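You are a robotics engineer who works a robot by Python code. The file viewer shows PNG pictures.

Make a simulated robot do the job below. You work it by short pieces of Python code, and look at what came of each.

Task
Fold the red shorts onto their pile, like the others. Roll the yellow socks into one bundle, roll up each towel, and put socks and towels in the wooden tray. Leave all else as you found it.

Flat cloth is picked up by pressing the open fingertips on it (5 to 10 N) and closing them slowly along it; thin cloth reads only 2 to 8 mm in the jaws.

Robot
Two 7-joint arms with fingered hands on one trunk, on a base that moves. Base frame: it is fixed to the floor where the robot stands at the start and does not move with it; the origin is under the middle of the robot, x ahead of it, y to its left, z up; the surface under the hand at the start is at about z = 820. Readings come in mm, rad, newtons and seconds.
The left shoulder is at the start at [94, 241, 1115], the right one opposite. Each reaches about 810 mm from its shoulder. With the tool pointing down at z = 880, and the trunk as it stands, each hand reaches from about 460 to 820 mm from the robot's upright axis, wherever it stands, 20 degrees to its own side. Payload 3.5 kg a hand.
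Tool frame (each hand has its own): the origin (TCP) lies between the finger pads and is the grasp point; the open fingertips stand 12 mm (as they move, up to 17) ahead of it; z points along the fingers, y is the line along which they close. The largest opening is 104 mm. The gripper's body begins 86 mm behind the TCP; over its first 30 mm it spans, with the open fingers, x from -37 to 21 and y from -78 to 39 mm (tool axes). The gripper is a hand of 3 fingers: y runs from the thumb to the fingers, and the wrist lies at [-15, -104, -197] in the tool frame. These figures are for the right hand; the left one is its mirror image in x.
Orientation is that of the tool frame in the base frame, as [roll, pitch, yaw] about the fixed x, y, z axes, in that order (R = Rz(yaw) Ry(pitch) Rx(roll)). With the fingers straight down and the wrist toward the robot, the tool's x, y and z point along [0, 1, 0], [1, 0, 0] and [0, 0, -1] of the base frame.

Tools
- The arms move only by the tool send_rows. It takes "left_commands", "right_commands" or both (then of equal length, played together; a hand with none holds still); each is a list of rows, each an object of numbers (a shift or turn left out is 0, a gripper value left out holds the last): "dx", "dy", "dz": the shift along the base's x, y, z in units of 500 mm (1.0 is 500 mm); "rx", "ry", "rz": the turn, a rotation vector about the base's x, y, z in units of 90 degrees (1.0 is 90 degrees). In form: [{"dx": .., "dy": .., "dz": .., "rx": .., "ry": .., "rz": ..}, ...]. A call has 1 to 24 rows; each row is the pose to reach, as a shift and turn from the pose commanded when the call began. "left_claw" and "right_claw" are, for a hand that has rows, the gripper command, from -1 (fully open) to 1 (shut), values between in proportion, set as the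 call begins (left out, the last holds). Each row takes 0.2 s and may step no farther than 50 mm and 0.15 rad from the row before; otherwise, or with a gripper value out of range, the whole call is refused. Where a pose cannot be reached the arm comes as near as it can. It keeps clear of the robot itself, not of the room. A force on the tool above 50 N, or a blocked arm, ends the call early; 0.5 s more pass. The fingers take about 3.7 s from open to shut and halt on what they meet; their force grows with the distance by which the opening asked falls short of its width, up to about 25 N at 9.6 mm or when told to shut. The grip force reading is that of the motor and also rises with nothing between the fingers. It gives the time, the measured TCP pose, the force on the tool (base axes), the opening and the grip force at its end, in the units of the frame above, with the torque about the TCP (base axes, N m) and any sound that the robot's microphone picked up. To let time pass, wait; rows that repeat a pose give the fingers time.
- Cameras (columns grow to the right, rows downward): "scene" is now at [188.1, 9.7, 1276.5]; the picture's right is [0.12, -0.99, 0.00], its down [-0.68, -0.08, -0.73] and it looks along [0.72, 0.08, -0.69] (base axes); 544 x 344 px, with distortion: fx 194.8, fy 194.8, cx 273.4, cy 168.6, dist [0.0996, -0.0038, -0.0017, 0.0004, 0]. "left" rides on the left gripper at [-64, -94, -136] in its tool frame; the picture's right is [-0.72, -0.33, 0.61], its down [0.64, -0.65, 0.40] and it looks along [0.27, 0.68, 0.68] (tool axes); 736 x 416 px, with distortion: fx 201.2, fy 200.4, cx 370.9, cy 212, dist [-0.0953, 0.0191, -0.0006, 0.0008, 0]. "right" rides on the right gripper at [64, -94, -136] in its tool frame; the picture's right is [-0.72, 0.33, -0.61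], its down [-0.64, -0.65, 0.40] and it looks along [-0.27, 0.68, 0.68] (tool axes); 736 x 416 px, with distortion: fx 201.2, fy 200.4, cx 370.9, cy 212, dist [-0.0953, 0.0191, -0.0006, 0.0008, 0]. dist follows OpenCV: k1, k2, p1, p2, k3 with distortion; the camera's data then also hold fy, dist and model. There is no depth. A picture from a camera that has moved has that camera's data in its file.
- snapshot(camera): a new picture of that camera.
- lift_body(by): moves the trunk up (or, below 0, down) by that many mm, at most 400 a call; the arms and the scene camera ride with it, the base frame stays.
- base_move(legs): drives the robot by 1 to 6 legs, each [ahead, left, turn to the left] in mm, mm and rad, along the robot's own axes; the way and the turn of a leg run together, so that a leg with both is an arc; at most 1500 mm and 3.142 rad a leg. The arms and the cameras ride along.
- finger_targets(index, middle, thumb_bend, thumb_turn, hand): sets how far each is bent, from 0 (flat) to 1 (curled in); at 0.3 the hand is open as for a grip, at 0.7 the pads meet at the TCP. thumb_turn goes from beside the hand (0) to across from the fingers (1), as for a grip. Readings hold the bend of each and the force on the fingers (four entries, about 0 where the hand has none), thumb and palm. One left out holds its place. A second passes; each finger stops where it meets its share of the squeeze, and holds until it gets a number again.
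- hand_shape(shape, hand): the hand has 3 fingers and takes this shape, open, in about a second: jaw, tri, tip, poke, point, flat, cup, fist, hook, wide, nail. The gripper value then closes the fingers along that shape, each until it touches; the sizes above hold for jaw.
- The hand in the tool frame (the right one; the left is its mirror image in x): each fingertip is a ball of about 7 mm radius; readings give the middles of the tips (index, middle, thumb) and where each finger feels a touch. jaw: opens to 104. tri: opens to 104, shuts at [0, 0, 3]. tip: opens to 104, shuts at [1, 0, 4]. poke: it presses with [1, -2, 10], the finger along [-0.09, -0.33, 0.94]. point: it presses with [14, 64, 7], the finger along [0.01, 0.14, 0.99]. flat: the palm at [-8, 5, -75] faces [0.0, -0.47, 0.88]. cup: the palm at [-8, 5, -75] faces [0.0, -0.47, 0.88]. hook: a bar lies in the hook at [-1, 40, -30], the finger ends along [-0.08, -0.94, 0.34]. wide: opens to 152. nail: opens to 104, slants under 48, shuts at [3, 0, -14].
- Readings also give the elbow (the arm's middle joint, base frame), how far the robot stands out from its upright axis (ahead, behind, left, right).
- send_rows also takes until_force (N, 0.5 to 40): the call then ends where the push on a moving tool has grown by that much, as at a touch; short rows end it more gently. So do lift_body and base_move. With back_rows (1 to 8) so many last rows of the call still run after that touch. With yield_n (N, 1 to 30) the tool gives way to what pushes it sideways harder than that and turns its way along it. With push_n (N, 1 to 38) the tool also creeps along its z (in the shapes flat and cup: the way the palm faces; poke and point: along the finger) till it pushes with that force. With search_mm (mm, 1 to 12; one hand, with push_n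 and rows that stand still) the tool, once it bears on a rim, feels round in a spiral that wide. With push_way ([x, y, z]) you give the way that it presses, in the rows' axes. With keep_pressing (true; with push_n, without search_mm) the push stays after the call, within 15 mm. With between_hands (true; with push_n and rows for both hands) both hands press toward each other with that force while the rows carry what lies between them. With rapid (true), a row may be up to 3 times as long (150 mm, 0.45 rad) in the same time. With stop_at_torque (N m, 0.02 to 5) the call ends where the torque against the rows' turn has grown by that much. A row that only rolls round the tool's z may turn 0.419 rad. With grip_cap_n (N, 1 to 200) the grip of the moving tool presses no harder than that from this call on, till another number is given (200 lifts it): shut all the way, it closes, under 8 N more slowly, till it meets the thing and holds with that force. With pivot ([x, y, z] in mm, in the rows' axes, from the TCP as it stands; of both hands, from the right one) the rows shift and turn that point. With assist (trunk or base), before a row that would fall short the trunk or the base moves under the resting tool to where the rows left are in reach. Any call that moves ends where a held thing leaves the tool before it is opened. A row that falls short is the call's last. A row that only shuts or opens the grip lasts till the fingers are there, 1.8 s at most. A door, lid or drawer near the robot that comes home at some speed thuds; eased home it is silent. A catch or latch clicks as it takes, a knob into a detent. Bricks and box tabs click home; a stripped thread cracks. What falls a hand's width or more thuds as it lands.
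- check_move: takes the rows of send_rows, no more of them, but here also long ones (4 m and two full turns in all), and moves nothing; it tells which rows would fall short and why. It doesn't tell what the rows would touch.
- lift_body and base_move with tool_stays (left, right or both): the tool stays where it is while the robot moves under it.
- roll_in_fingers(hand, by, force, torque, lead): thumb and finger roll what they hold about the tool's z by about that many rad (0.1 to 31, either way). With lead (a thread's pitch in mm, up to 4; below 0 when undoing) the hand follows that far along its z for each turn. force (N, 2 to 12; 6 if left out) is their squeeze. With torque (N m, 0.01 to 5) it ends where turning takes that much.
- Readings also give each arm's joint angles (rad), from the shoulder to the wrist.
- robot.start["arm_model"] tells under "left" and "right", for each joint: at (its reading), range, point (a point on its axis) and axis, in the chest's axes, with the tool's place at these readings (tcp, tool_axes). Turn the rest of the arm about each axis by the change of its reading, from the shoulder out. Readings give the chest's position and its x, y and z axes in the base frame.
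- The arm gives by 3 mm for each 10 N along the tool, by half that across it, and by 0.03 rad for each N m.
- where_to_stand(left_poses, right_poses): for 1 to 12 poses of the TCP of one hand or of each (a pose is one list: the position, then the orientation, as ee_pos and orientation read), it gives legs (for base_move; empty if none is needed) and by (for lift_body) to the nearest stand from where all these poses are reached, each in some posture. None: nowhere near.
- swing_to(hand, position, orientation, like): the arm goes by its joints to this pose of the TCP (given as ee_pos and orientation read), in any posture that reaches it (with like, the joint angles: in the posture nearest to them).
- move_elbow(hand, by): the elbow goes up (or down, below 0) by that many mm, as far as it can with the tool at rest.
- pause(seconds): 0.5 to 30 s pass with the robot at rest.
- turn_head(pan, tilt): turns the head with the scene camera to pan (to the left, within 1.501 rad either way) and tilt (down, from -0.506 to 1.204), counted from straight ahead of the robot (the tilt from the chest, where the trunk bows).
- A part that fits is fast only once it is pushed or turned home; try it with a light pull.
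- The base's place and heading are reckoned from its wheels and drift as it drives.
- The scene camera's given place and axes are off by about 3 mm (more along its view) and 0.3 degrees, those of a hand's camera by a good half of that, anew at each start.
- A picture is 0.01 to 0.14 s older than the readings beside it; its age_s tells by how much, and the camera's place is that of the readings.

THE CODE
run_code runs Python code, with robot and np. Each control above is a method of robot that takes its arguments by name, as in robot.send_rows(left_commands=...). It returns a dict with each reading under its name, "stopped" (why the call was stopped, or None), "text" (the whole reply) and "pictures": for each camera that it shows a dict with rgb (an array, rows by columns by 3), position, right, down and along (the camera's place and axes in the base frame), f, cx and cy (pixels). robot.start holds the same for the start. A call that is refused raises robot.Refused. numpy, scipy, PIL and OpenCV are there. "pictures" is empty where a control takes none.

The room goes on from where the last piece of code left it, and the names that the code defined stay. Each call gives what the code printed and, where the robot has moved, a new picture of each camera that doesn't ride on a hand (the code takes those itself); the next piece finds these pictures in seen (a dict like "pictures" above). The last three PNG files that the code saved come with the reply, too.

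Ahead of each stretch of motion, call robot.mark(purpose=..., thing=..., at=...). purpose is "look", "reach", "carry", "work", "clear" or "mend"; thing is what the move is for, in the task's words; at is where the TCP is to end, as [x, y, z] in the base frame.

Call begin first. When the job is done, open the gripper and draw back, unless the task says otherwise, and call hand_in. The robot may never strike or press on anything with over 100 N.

Request:
begin()

```text
The code runs in /workdir/runs/start0.
t: 0.0
left_ee_pos: [526.9, 212.0, 1048.8]
left_orientation: [3.14, 0.0, 1.567]
left_wrist_force: [0.0, 0.0, 0.0]
left_ft_torque: [0.0, 0.0, 0.0]
left_opening: 103.6
left_grip_force: 0.0
left_shape: jaw
left_bend: [0.3, 0.3, 0.3, 0.97]
left_finger forces: [0.0, 0.1, 0.0, 0.1, 0.1, 0.1]
left_fingertips: [[-5.7, 58.5, 3.4], [11.4, 59.0, 3.5], [0.0, -59.4, 1.7]]
left_joint angles: [1.759, 0.862, -1.079, 2.039, 1.178, -1.714, 1.038]
left_elbow: [310.0, 453.0, 1125.0]
right_ee_pos: [540.4, -171.2, 1019.7]
right_orientation: [3.142, 0.0, 1.573]
right_wrist_force: [0.0, 0.0, 0.0]
right_ft_torque: [0.0, 0.0, 0.0]
right_opening: 103.6
right_grip_force: 0.0
right_shape: jaw
right_bend: [0.3, 0.3, 0.3, 0.97]
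right_finger forces: [0.1, 0.0, 0.0, 0.0, 0.0, 0.0]
right_fingertips: [[7.0, 57.6, 3.7], [-11.7, 58.7, 3.4], [0.0, -60.1, 1.6]]
right_joint angles: [1.698, 0.735, -1.115, 2.007, 1.068, -1.714, 1.108]
right_elbow: [335.0, -424.0, 1108.0]
trunk travel left (down, up): [-213.0, 541.0]
robot x, y, heading: [-1.9, -0.6, 0.001]
stands out: [620.0, 240.0, 520.0, 500.0]
chest position: [74.6, 0.0, 1119.5]
chest axes: [[0.9783, 0.0, -0.2071], [0.0, 1.0, 0.0], [0.2071, 0.0, 0.9783]]
head pan, tilt: [0.117, 0.757]
at 0 s; pictures: scene
```

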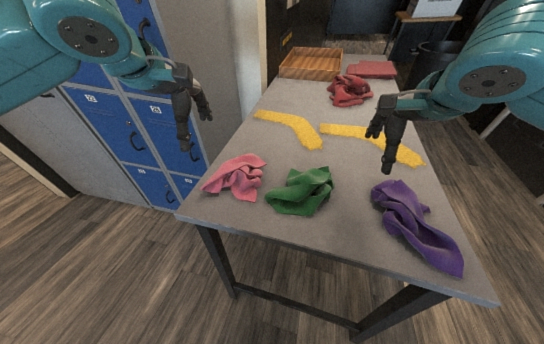

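```python
import numpy as np, cv2
from PIL import Image
print(robot.start.keys())
for k,v in robot.start.items():
    if k not in('pictures','text'): print(k, v)
def up(p,name,s=3,crop=None):
    a=p['rgb']
    if crop: a=a[crop[1]:crop[3],crop[0]:crop[2]]
    Image.fromarray(a).resize((int(a.shape[1]*s),int(a.shape[0]*s)),Image.LANCZOS).save(name)
P={}
for c in ['scene','left','right']:
    r=robot.snapshot(camera=c)
    P[c]=r['pictures'][c]
    print({k:v for k,v in P[c].items() if k!='rgb'})
    up(P[c],c+'.png',3 if c=='scene' else 2)
```

```text
dict_keys(['stopped', 'text', 't', 'left_ee_pos', 'left_orientation', 'left_wrist_force', 'left_ft_torque', 'left_opening', 'left_grip_force', 'left_shape', 'left_bend', 'left_finger forces', 'left_fingertips', 'left_joint angles', 'left_elbow', 'right_ee_pos', 'right_orientation', 'right_wrist_force', 'right_ft_torque', 'right_opening', 'right_grip_force', 'right_shape', 'right_bend', 'right_finger forces', 'right_fingertips', 'right_joint angles', 'right_elbow', 'trunk travel left (down, up)', 'robot x, y, heading', 'stands out', 'chest position', 'chest axes', 'head pan, tilt', 'pictures', 'arm_model'])
stopped None
t 0.0
left_ee_pos [526.9, 212.0, 1048.8]
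left_orientation [3.14, 0.0, 1.567]
left_wrist_force [0.0, 0.0, 0.0]
left_ft_torque [0.0, 0.0, 0.0]
left_opening 103.6
left_grip_force 0.0
left_shape jaw
left_bend [0.3, 0.3, 0.3, 0.97]
left_finger forces [0.0, 0.1, 0.0, 0.1, 0.1, 0.1]
left_fingertips [[-5.7, 58.5, 3.4], [11.4, 59.0, 3.5], [0.0, -59.4, 1.7]]
left_joint angles [1.759, 0.862, -1.079, 2.039, 1.178, -1.714, 1.038]
left_elbow [310.0, 453.0, 1125.0]
right_ee_pos [540.4, -171.2, 1019.7]
right_orientation [3.142, 0.0, 1.573]
right_wrist_force [0.0, 0.0, 0.0]
right_ft_torque [0.0, 0.0, 0.0]
right_opening 103.6
right_grip_force 0.0
right_shape jaw
right_bend [0.3, 0.3, 0.3, 0.97]
right_finger forces [0.1, 0.0, 0.0, 0.0, 0.0, 0.0]
right_fingertips [[7.0, 57.6, 3.7], [-11.7, 58.7, 3.4], [0.0, -60.1, 1.6]]
right_joint angles [1.698, 0.735, -1.115, 2.007, 1.068, -1.714, 1.108]
right_elbow [335.0, -424.0, 1108.0]
trunk travel left (down, up) [-213.0, 541.0]
robot x, y, heading [-1.9, -0.6, 0.001]
stands out [620.0, 240.0, 520.0, 500.0]
chest position [74.6, 0.0, 1119.5]
chest axes [[0.9783, 0.0, -0.2071], [0.0, 1.0, 0.0], [0.2071, 0.0, 0.9783]]
head pan, tilt [0.117, 0.757]
arm_model {'left': {'at': [1.75877, 0.86237, -1.07809, 2.0382, 1.17897, -1.71356, 1.03882], 'range': [[-1.15192, 2.96706], [-0.40143, 2.56563], [-2.56563, 2.56563], [0.03491, 2.51327], [-2.86234, 2.86234], [-2.00713, 2.00713], [-3.00197, 3.00197]], 'point': [[20.0, 173.5, 0.0], [20.0, 240.5, 0.0], [77.8, 309.2, 11.0], [229.1, 453.1, 53.6], [272.5, 389.0, 106.4], [314.1, 227.4, 195.7], [355.6, 227.3, 159.6]], 'axis': [[0.0, -1.0, 0.0], [-0.1869, 0.0, 0.9824], [-0.6392, -0.7593, -0.1216], [0.5175, -0.3078, -0.7984], [-0.2197, 0.854, -0.4716], [-0.5666, -0.5052, -0.6509], [-0.7548, 0.0014, 0.656]], 'slides': [False, False, False, False, False, False, False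], 'tcp': [457.2, 212.0, 24.5], 'tool_axes': [[0.0026, 1.0, 0.0008], [0.9781, -0.0027, 0.208], [0.208, 0.0002, -0.9781]]}, 'right': {'at': [1.69768, 0.73548, -1.11474, 2.00643, 1.06797, -1.71391, 1.10881], 'range': [[-1.15192, 2.96706], [-0.40143, 2.56563], [-2.56563, 2.56563], [0.03491, 2.51327], [-2.86234, 2.86234], [-2.00713, 2.00713], [-3.00197, 3.00197]], 'point': [[20.0, -173.5, 0.0], [20.0, -240.5, 0.0], [86.5, -301.2, 8.5], [257.4, -423.8, 43.0], [299.2, -354.2, 89.6], [333.5, -186.3, 170.2], [374.9, -186.3, 134.0]], 'axis': [[0.0, -1.0, 0.0], [0.1266, 0.0, -0.992], [0.7355, -0.671, 0.0938], [-0.4067, -0.3265, 0.8532], [0.1808, 0.8867, 0.4255], [0.5886, -0.4442, 0.6754], [0.754, 0.0005, -0.6568]], 'slides': [False, False, False, False, False, False, False], 'tcp': [476.4, -171.2, -1.2], 'tool_axes': [[-0.0015, 1.0, -0.0009], [0.9784, 0.0016, 0.2069], [0.2069, -0.0006, -0.9784]]}}
{'position': array([ 188.1,    9.7, 1276.5]), 'right': array([ 0.1169, -0.9931,  0.    ]), 'down': array([-0.6829, -0.0804, -0.7261]), 'along': array([ 0.7211,  0.0849, -0.6876]), 'f': 194.8, 'cx': 273.4, 'cy': 168.6, 'fy': 194.8, 'dist': array([ 0.0996, -0.0038, -0.0017,  0.0004,  0.    ]), 'model': 'radial', 'age_s': 0.041}
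{'position': array([ 432.7,  148. , 1184.6]), 'right': array([-0.3267, -0.7177, -0.6149]), 'down': array([-0.6511,  0.6425, -0.404 ]), 'along': array([ 0.6851,  0.2684, -0.6772]), 'f': 201.2, 'cx': 370.9, 'cy': 212.0, 'fy': 200.4, 'dist': array([-0.0953,  0.0191, -0.0006,  0.0008,  0.    ]), 'model': 'radial', 'age_s': 0.025}
{'position': array([ 445.5, -107.3, 1154.7]), 'right': array([ 0.328 , -0.7188,  0.613 ]), 'down': array([-0.6511, -0.6421, -0.4046]), 'along': array([ 0.6845, -0.2665, -0.6786]), 'f': 201.2, 'cx': 370.9, 'cy': 212.0, 'fy': 200.4, 'dist': array([-0.0953,  0.0191, -0.0006,  0.0008,  0.    ]), 'model': 'radial', 'age_s': 0.046}
at 0 s; pictures: scene.png, left.png, right.png
```

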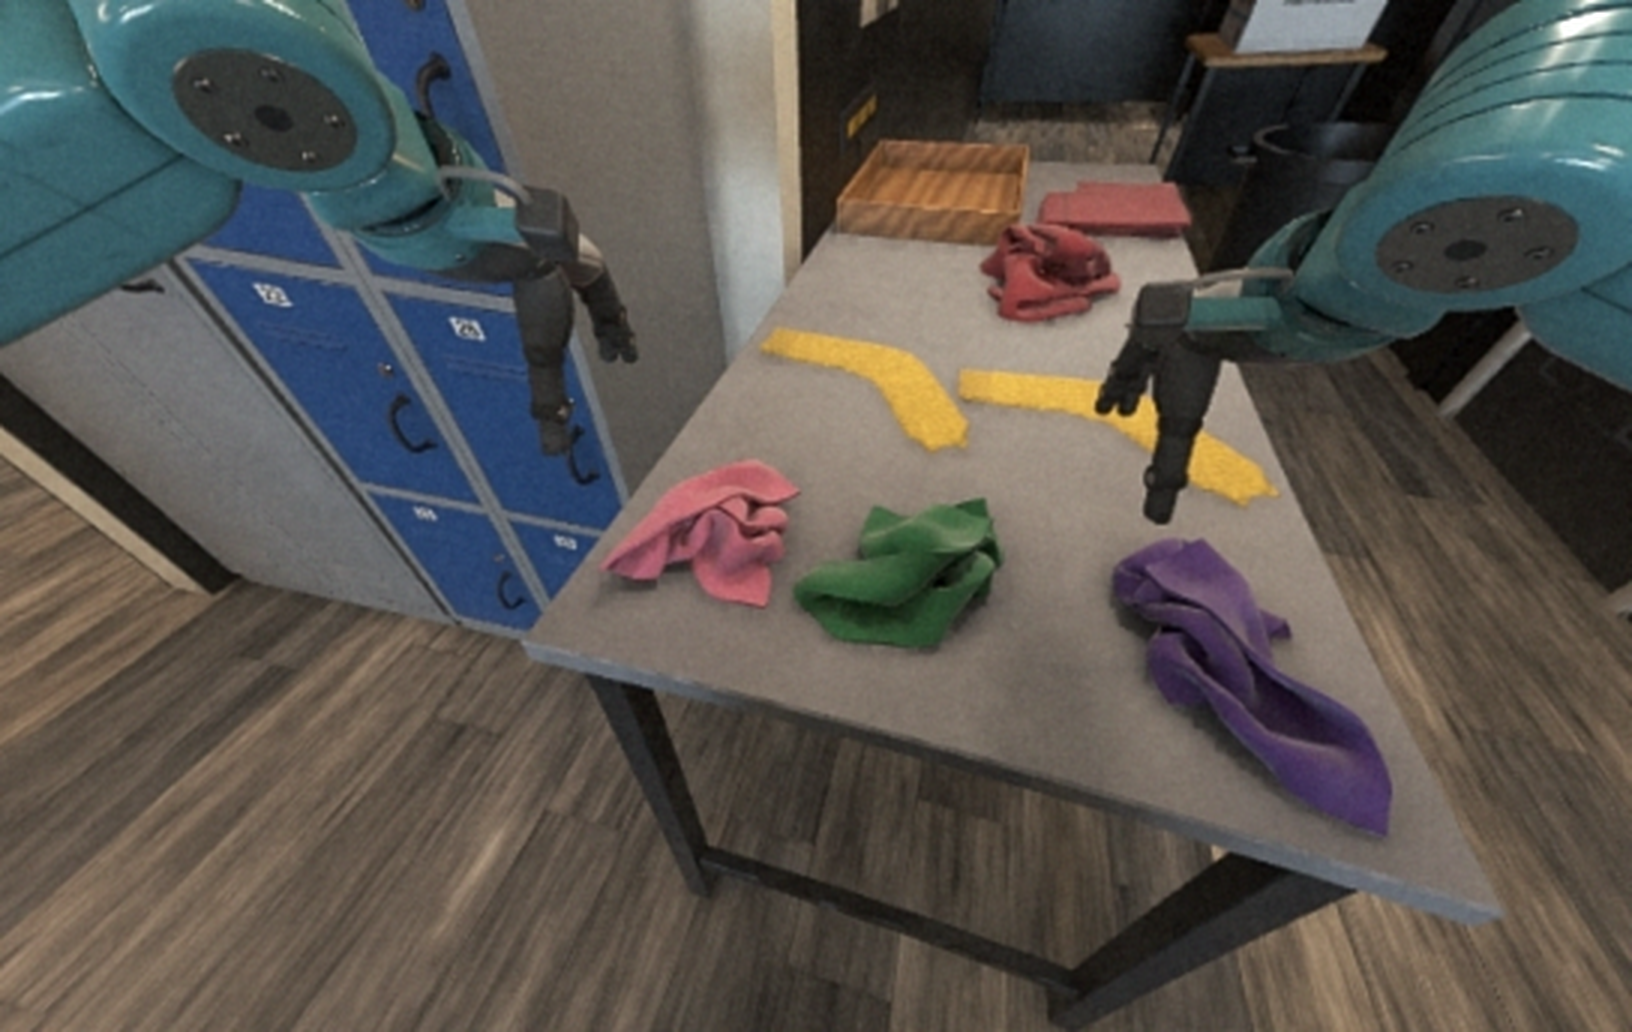

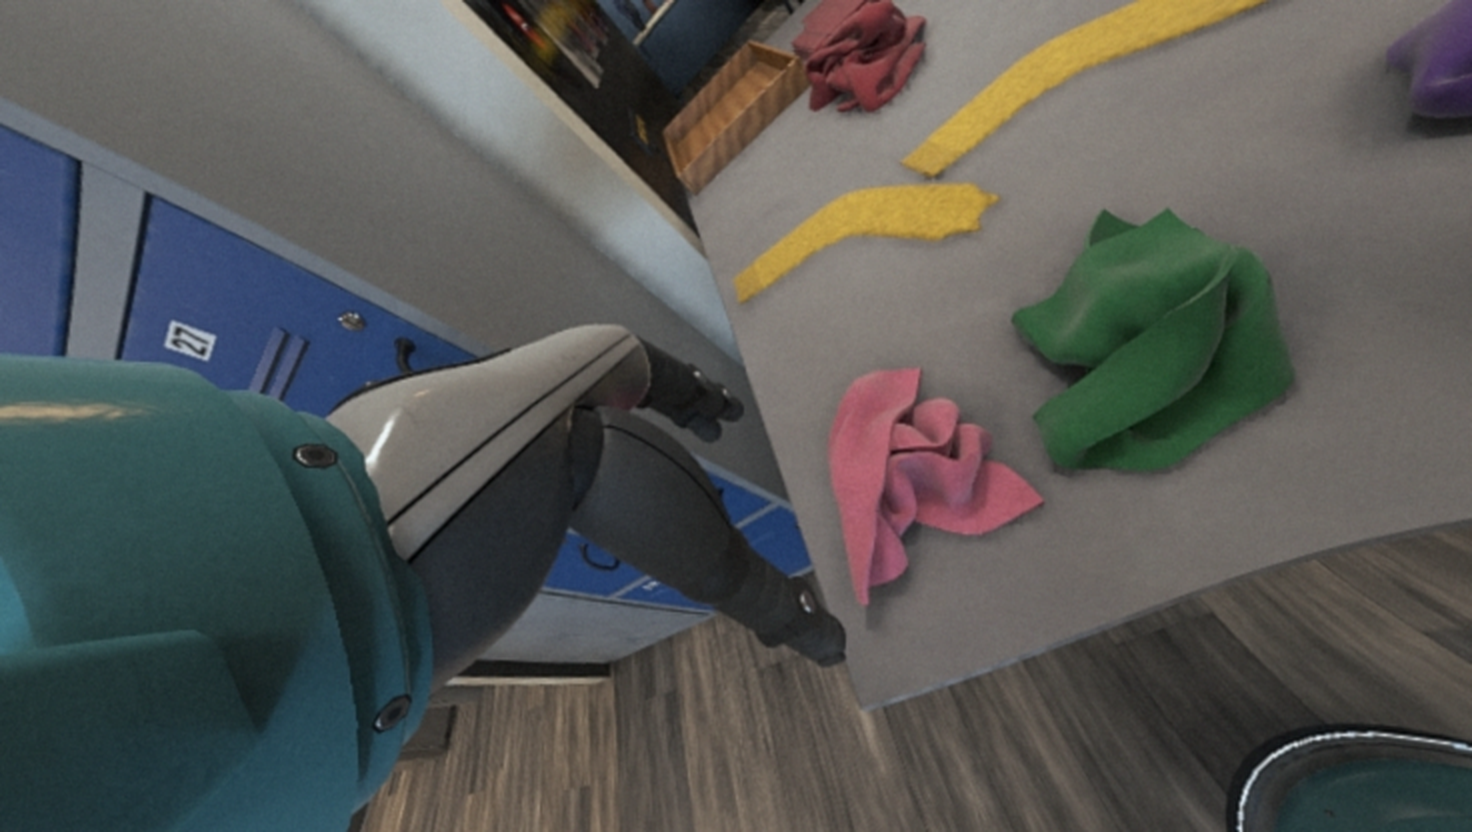

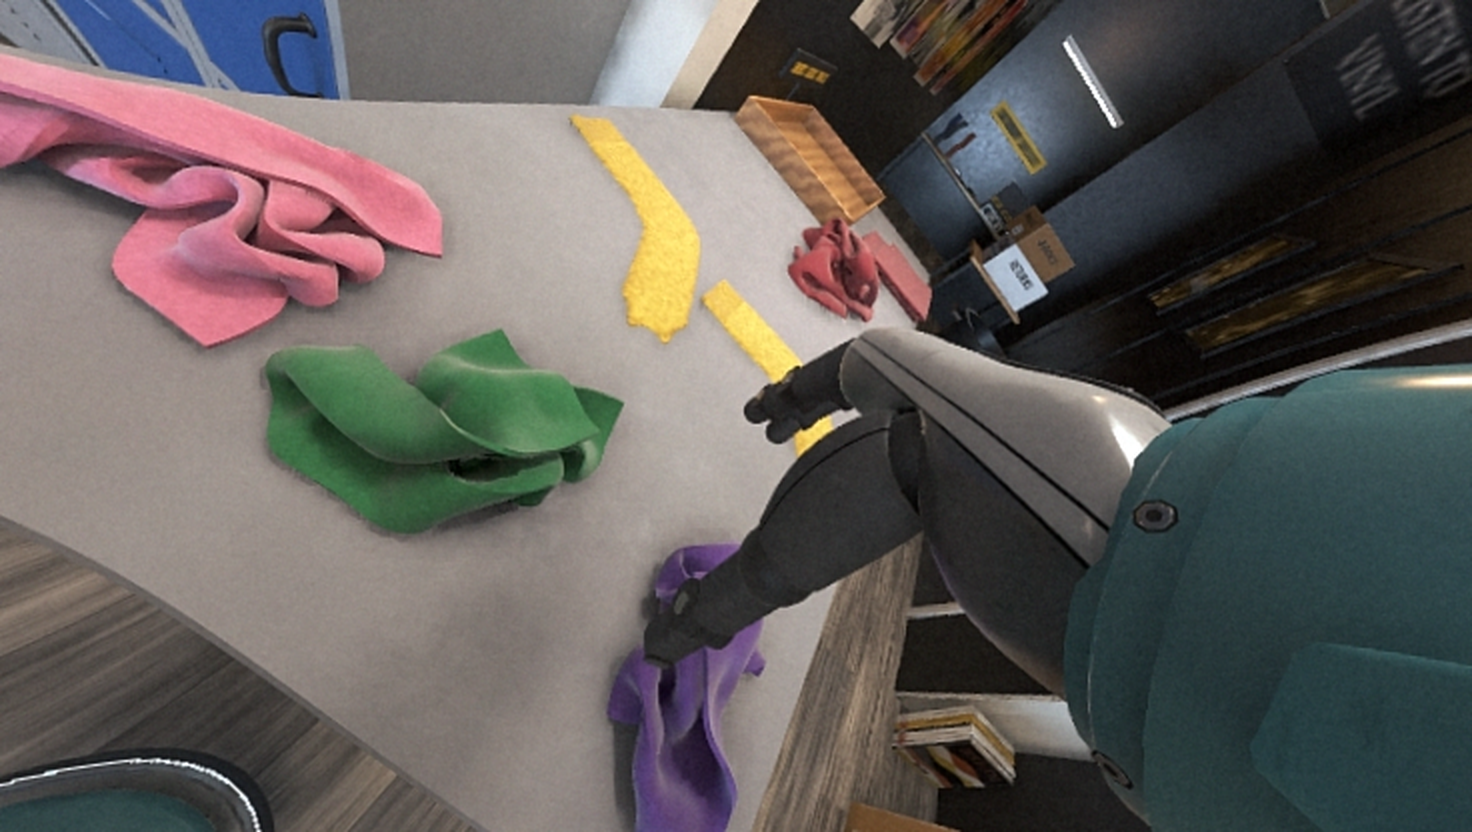

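```python
from PIL import ImageDraw
from scipy.spatial.transform import Rotation as Rot
ZT=820.
def camK(p): return np.array([[p['f'],0,p['cx']],[0,p.get('fy',p['f']),p['cy']],[0,0,1.]])
def camR(p): return np.array([p['right'],p['down'],p['along']],float)
def proj(p,X):
    X=np.asarray(X,float); sh=X.shape[:-1]
    Xc=(X.reshape(-1,3)-p['position'])@camR(p).T
    z=Xc[:,2]; zz=np.where(z>1e-3,z,1e-3)
    x=Xc[:,0]/zz; y=Xc[:,1]/zz
    k1,k2,p1,p2,k3=p['dist']; r2=x*x+y*y
    rad=1+k1*r2+k2*r2**2+k3*r2**3
    xd=x*rad+2*p1*x*y+p2*(r2+2*x*x); yd=y*rad+p1*(r2+2*y*y)+2*p2*x*y
    u=p['f']*xd+p['cx']; v=p.get('fy',p['f'])*yd+p['cy']
    bad=(z<=1e-3)|(r2>9)
    u[bad]=-1e4; v[bad]=-1e4
    return np.stack([u,v],-1).reshape(sh+(2,))
def ray(p,u,v):
    k1,k2,p1,p2,k3=p['dist']
    xd=(u-p['cx'])/p['f']; yd=(v-p['cy'])/p.get('fy',p['f'])
    from scipy.optimize import fsolve
    def F(q):
        x,y=q; r2=x*x+y*y; rad=1+k1*r2+k2*r2**2+k3*r2**3
        return [x*rad+2*p1*x*y+p2*(r2+2*x*x)-xd, y*rad+p1*(r2+2*y*y)+2*p2*x*y-yd]
    x,y=fsolve(F,[xd,yd])
    d=np.array([x,y,1.])@camR(p); return d/np.linalg.norm(d)
def hit(p,u,v,z=None):
    z=ZT if z is None else z
    d=ray(p,u,v); t=(z-p['position'][2])/d[2]; return p['position']+t*d
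def tri(*obs):
    A=np.zeros((3,3)); b=np.zeros(3); L=[]
    for p,u,v in obs:
        d=ray(p,u,v); M=np.eye(3)-np.outer(d,d); A+=M; b+=M@p['position']; L.append((M,p['position']))
    X=np.linalg.solve(A,b)
    return X.round(1),[round(float(np.linalg.norm(M@(X-o))),1) for M,o in L]
def ortho(p,xr,yr,s=1.5,z=None,grid=50,name=None):
    # picture: up = +x, left = +y
    z=ZT if z is None else z
    H=int((xr[1]-xr[0])*s); W=int((yr[1]-yr[0])*s)
    xs=xr[1]-(np.arange(H)+.5)/s; ys=yr[1]-(np.arange(W)+.5)/s
    X=np.stack(np.broadcast_arrays(xs[:,None],ys[None,:],z),-1)
    uv=proj(p,X).astype(np.float32)
    im=cv2.remap(p['rgb'],uv[...,0],uv[...,1],cv2.INTER_CUBIC)
    I=Image.fromarray(im)
    if grid:
        d=ImageDraw.Draw(I,'RGBA')
        for x in range(int(np.ceil(xr[0]/grid))*grid,int(xr[1])+1,grid):
            r=(xr[1]-x)*s; d.line([(0,r),(W,r)],fill=(255,255,255,70 if x%(2*grid) else 120)); d.text((2,r+1),str(x),fill=(255,255,0,255))
        for y in range(int(np.ceil(yr[0]/grid))*grid,int(yr[1])+1,grid):
            c=(yr[1]-y)*s; d.line([(c,0),(c,H)],fill=(255,255,255,70 if y%(2*grid) else 120)); d.text((c+2,2),str(y),fill=(0,255,255,255))
    if name: I.save(name)
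    return I
ortho(P['scene'],(200,2200),(-700,600),0.75,grid=100,name='o1.png')
S=P['scene']
for n,(u,v) in dict(nl=(525,640),nr=(1502,912),fr=(1160,163),trayl=(838,232),trayr=(1022,243)).items():
    print(n,hit(S,u/3-.33,v/3-.33))
print(tri((S,768/3-.33,605/3-.33),(P['left'],1044/2-.25,502/2-.25),(P['right'],207/2-.25,347/2-.25)))
print(tri((S,762/3-.33,347/3-.33),(P['left'],741/2-.25,302/2-.25),(P['right'],571/2-.25,118/2-.25)))
print(tri((S,525/3-.33,640/3-.33),(P['left'],864/2-.25,707/2-.25)))
ortho(P['left'],(300,1100),(-450,450),1.3,name='o2.png')
ortho(P['right'],(300,1100),(-450,450),1.3,name='o3.png')
```

```text
nl [463.20034521 309.14680341 820.        ]
nr [ 358.08307793 -386.88952429  820.        ]
fr [2045.7422765  -649.99254525  820.        ]
trayl [1527.03302845  130.91824306  820.        ]
trayr [1493.34837991 -250.07303358  820.        ]
(array([516.5,  99.3, 829.3]), [0.9, 0.8, 0.5])
(array([993. , 194.7, 834.9]), [0.8, 1.7, 1.3])
(array([462., 308., 822.]), [0.1, 0.1])
at 0 s; pictures: o1.png, o2.png, o3.png
```

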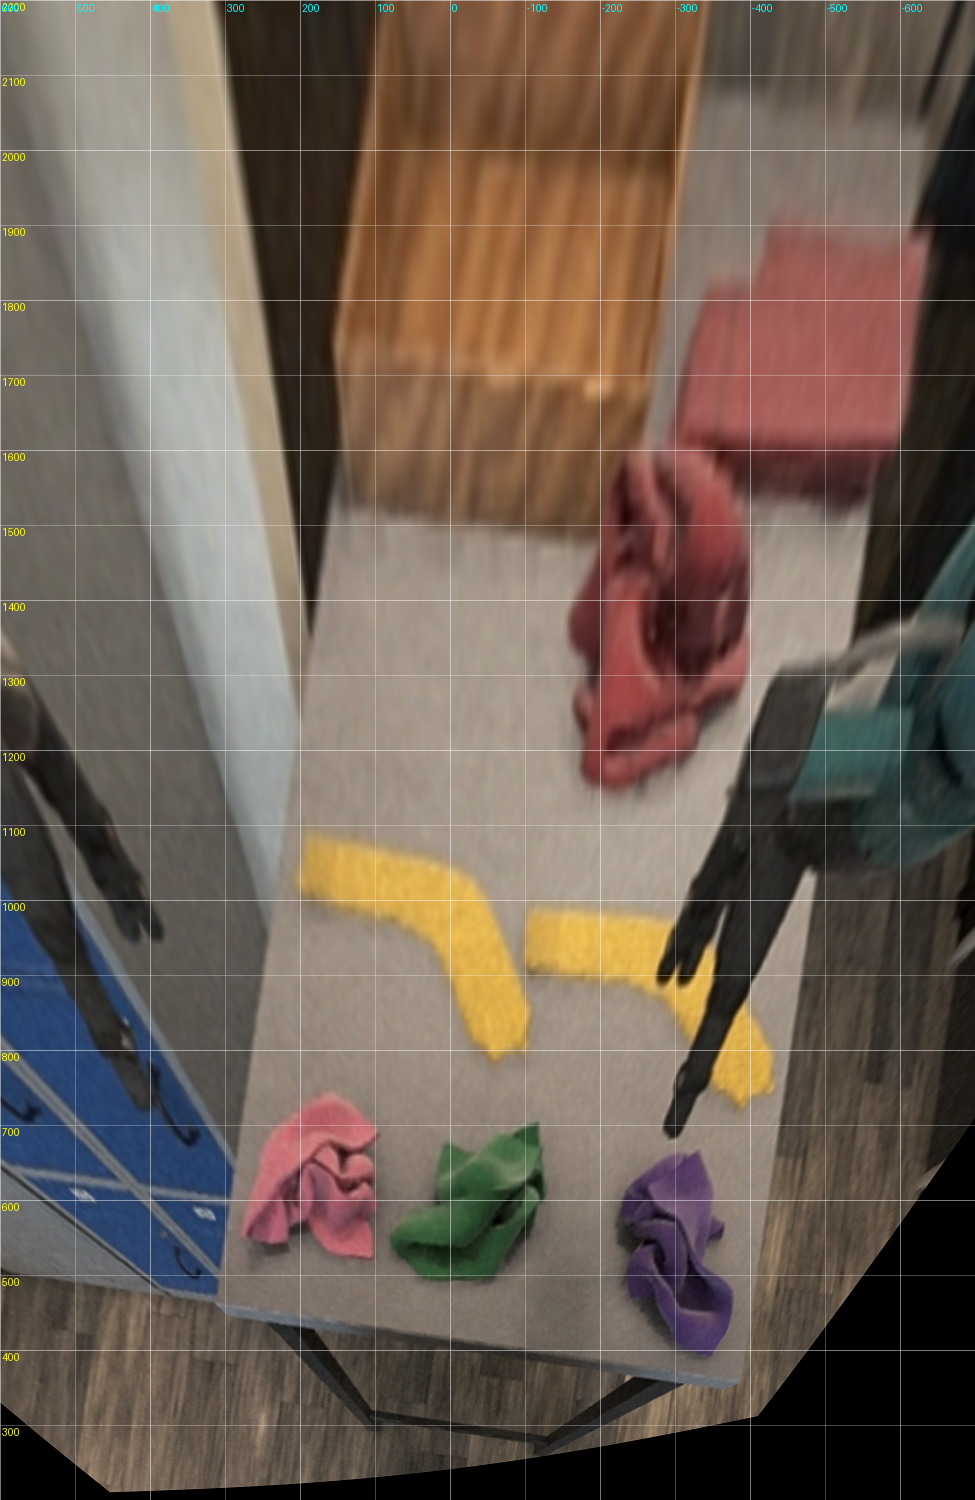

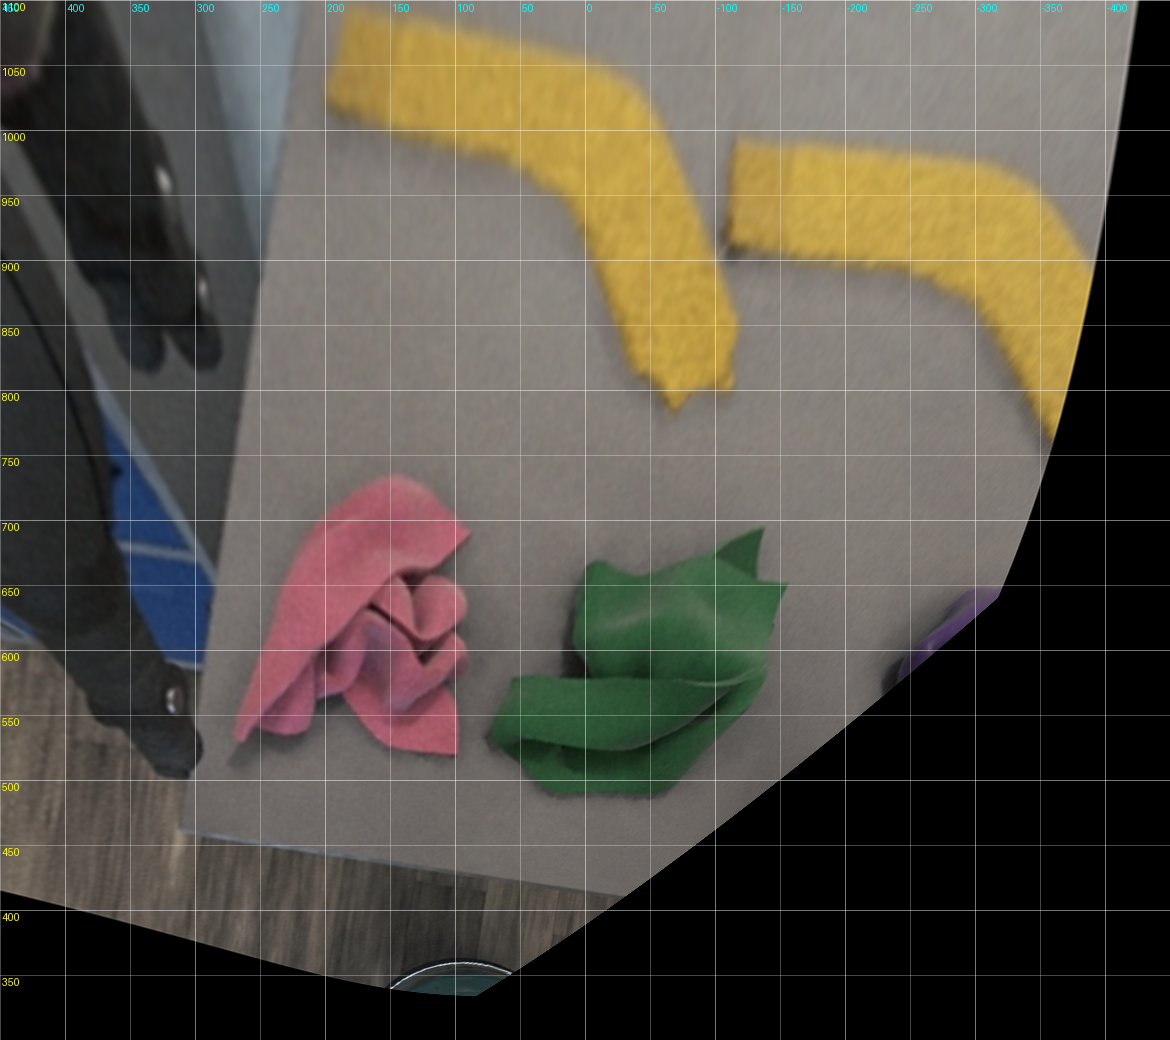

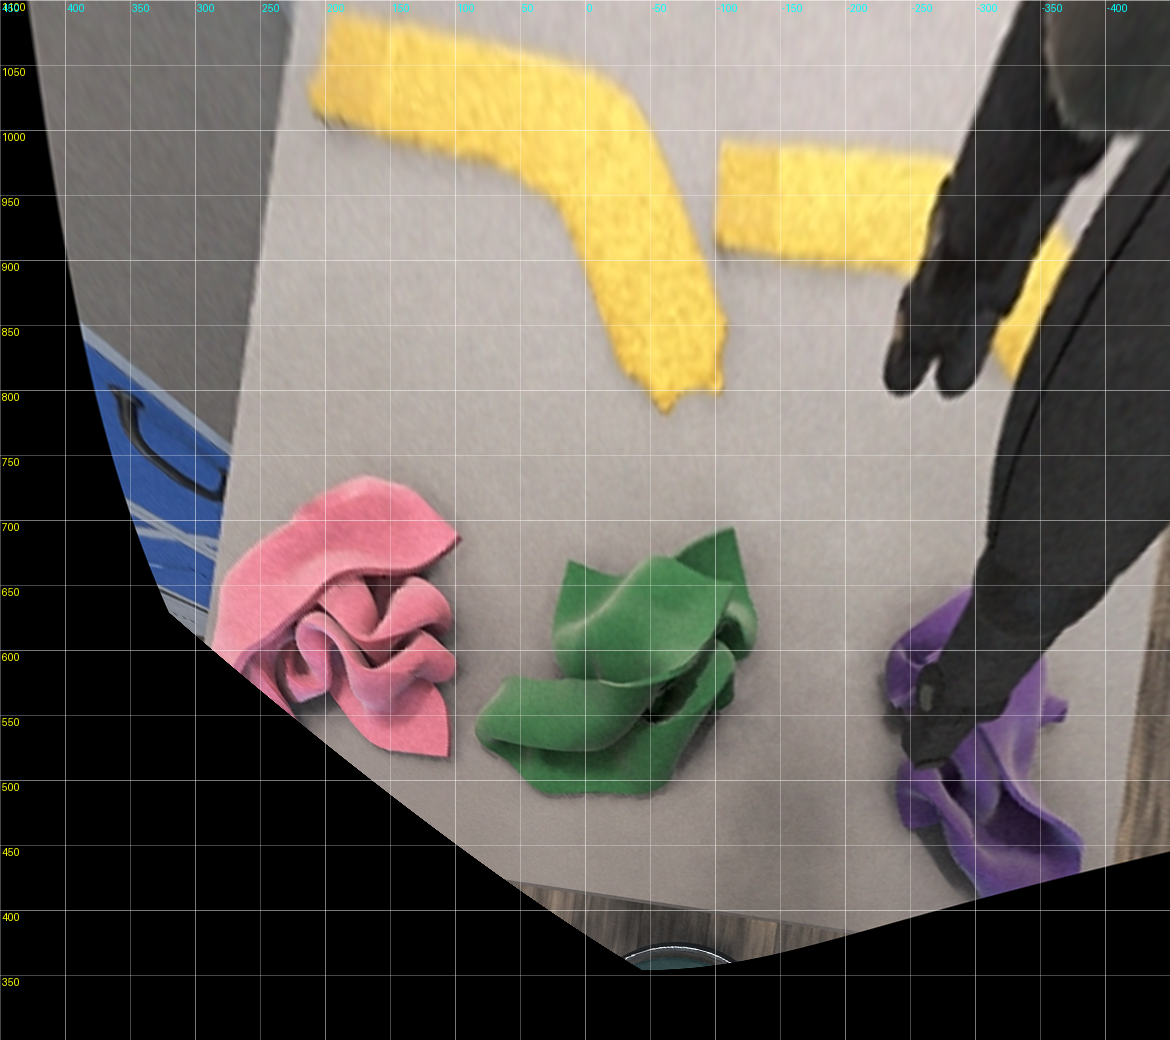

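```python
ortho(P['scene'],(-500,4000),(-2500,2000),0.25,z=0,grid=250,name='o1.png')
ortho(P['right'],(-500,4000),(-2500,2000),0.25,z=0,grid=250,name='o2.png')
up(P['scene'],'o3.png',8,(260,30,430,120))
```

```text
at 0 s; pictures: o1.png, o2.png, o3.png
```

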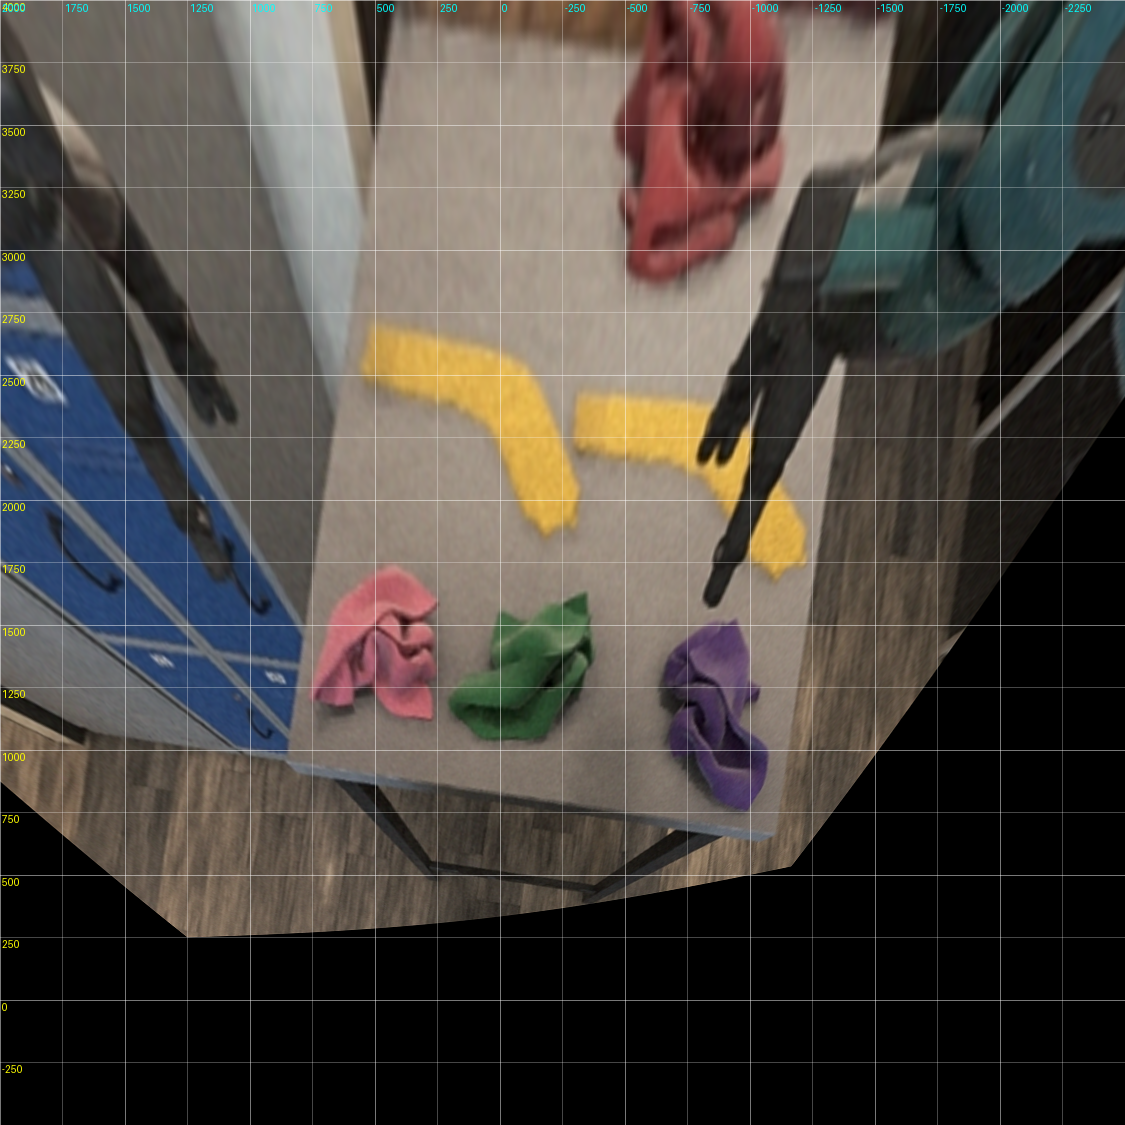

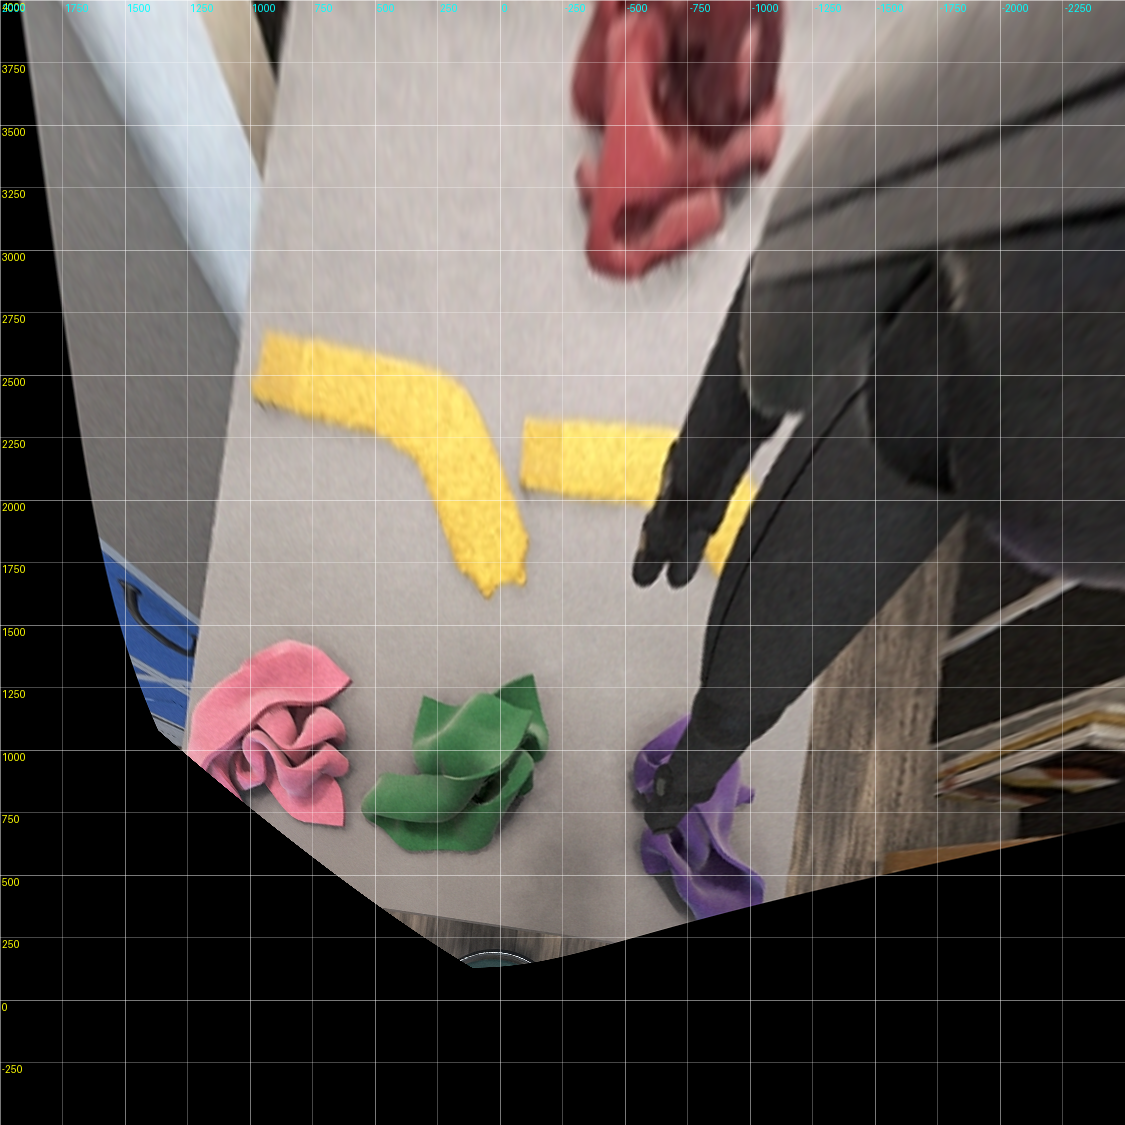

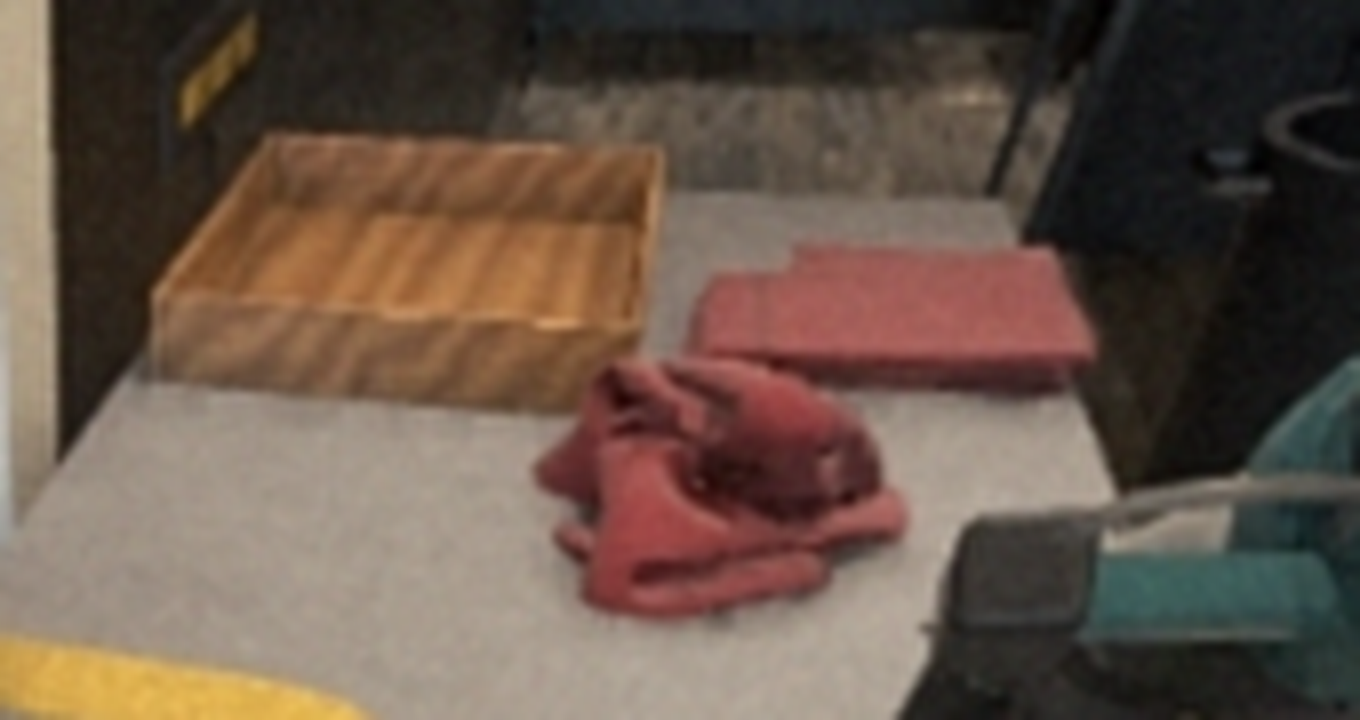

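```python
robot.mark(purpose="look",thing="the floor on the way to the red shorts",at=robot.start['right_ee_pos'])
r=robot.turn_head(pan=-1.35,tilt=0.75)
print(r['text'])
p=robot.snapshot(camera='scene')['pictures']['scene']; P['sr']=p
up(p,'o1.png',3)
ortho(p,(-2000,2500),(-3000,500),0.28,z=0,grid=250,name='o2.png')
```

```text
t: 2.0
left_ee_pos: [526.9, 212.0, 1048.8]
left_orientation: [3.14, 0.0, 1.567]
left_wrist_force: [0.0, -0.1, 0.0]
left_ft_torque: [0.02, 0.01, 0.01]
left_opening: 103.6
left_grip_force: 0.0
left_shape: jaw
left_bend: [0.3, 0.3, 0.3, 0.97]
left_finger forces: [0.0, 0.0, 0.0, 0.1, 0.0, 0.0]
left_fingertips: [[-5.7, 58.5, 3.4], [11.4, 59.0, 3.5], [0.0, -59.4, 1.7]]
left_joint angles: [1.759, 0.862, -1.079, 2.039, 1.178, -1.714, 1.038]
left_elbow: [310.0, 453.0, 1125.0]
right_ee_pos: [540.4, -171.2, 1019.7]
right_orientation: [3.142, 0.0, 1.573]
right_wrist_force: [0.1, 0.1, -0.2]
right_ft_torque: [-0.01, 0.0, -0.01]
right_opening: 103.6
right_grip_force: 0.0
right_shape: jaw
right_bend: [0.3, 0.3, 0.3, 0.97]
right_finger forces: [0.0, 0.0, 0.0, 0.1, 0.1, 0.0]
right_fingertips: [[7.0, 57.6, 3.7], [-11.7, 58.7, 3.4], [0.0, -60.1, 1.6]]
right_joint angles: [1.698, 0.735, -1.115, 2.007, 1.068, -1.714, 1.108]
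right_elbow: [335.0, -424.0, 1108.0]
trunk travel left (down, up): [-213.0, 541.0]
robot x, y, heading: [-1.9, -0.6, 0.001]
stands out: [620.0, 240.0, 520.0, 500.0]
chest position: [74.6, 0.0, 1119.5]
chest axes: [[0.9783, 0.0, -0.2071], [0.0, 1.0, 0.0], [0.2071, 0.0, 0.9783]]
head pan, tilt: [-1.349, 0.749]
at 2 s; pictures: scene, o1.png, o2.png
```

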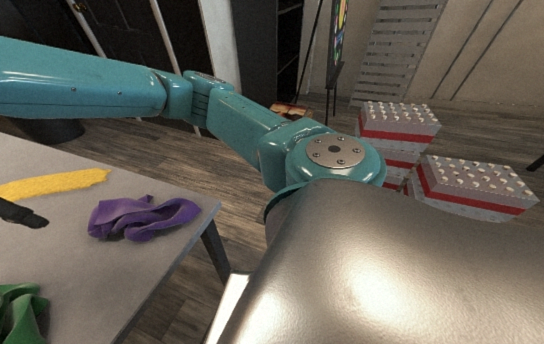

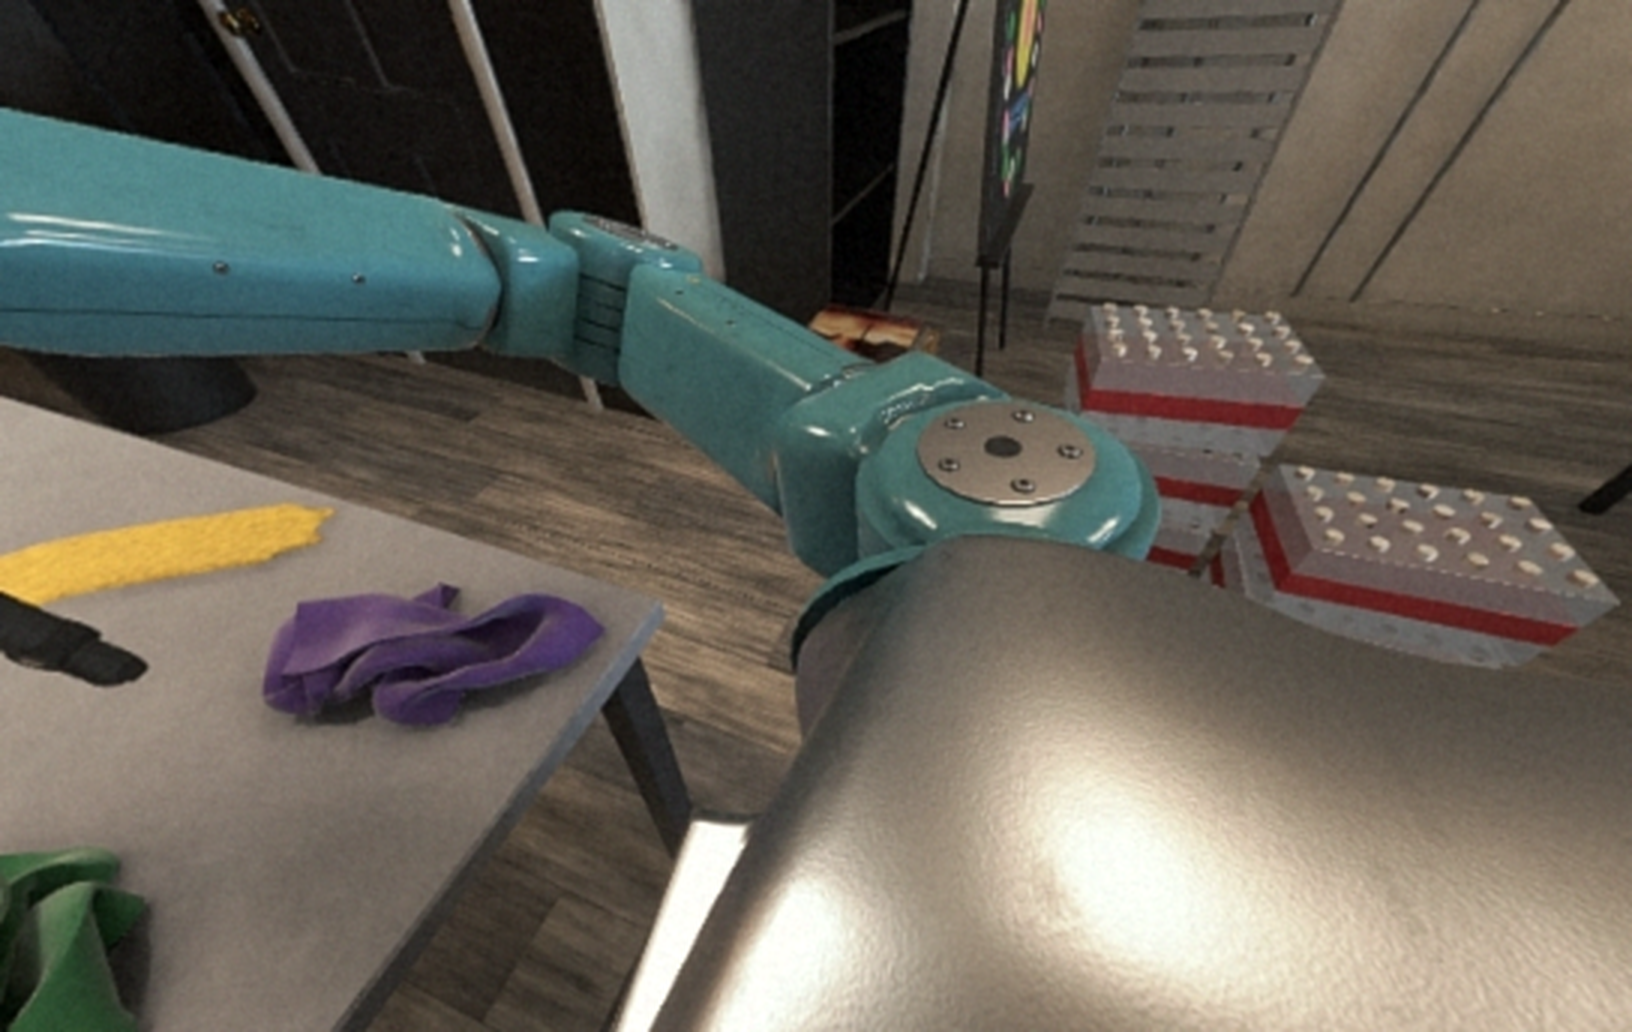

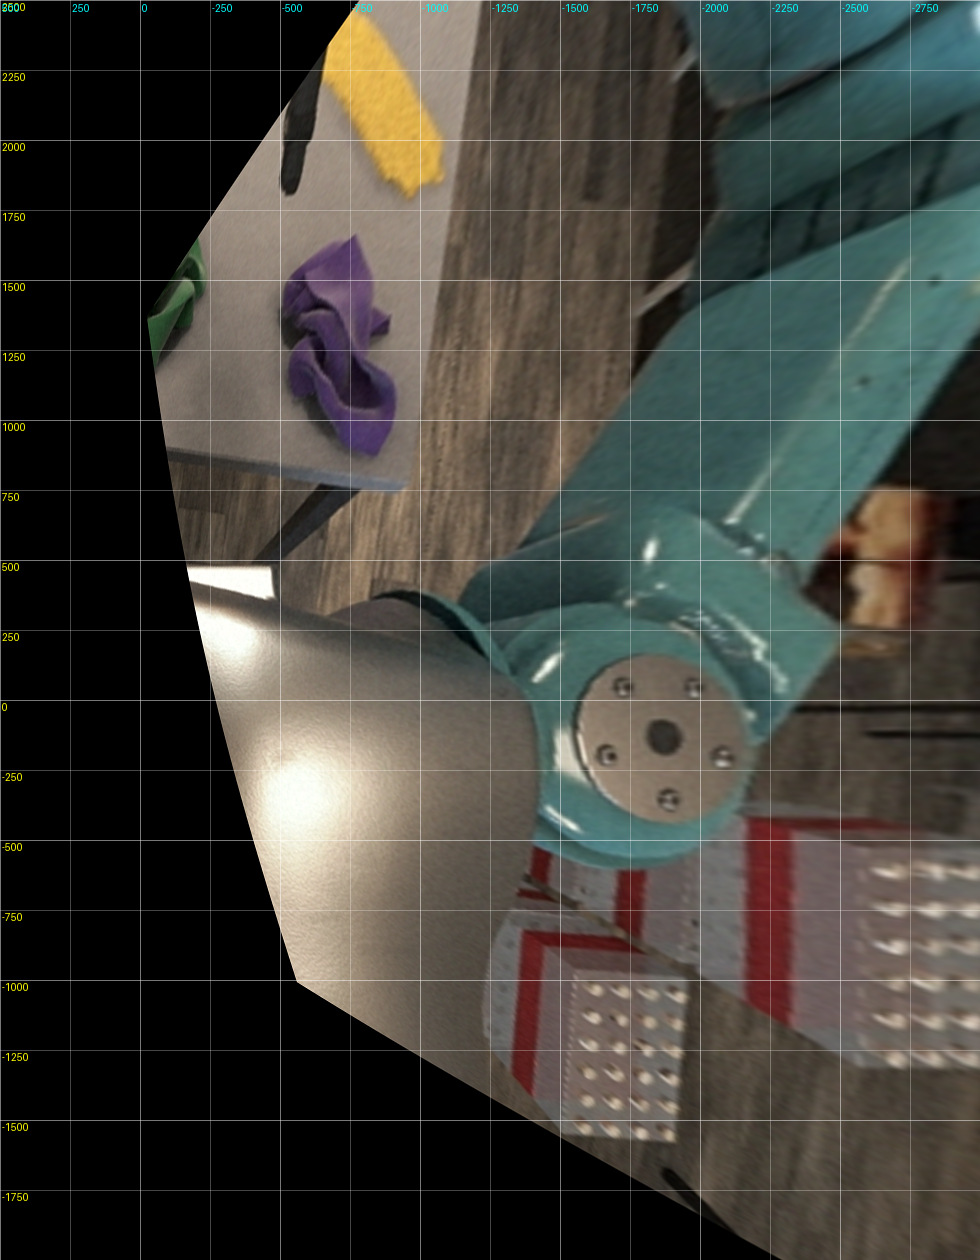

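```python
p=P['sr']
for uv in [(150,432),(250,400),(100,420),(420,362),(600,410),(1200,580),(1500,668)]:
    print(uv,hit(p,uv[0]/3,uv[1]/3,0).round())
r=robot.where_to_stand(left_poses=[[1150,-250,880,3.14,0,1.57+1.418]],right_poses=[[1450,-300,880,3.14,0,1.57+1.418]])
print(r)
print([m for m in dir(robot) if not m.startswith('_')])
```

```text
(150, 432) [ 2669. -1277.     0.]
(250, 400) [ 2561. -1510.     0.]
(100, 420) [ 2865. -1296.     0.]
(420, 362) [ 2216. -1901.     0.]
(600, 410) [ 1366. -1759.     0.]
(1200, 580) [ -649. -1358.     0.]
(1500, 668) [-1201. -1229.     0.]
{'stopped': None, 'text': 'legs: [[900.0, -675.0, 0.0], [0.0, 0.0, 1.047]]\nby: 0.0', 'legs': [[900.0, -675.0, 0.0], [0.0, 0.0, 1.047]], 'by': 0.0, 'pictures': {}}
['Refused', 'start']
at 2 s; pictures: scene
```

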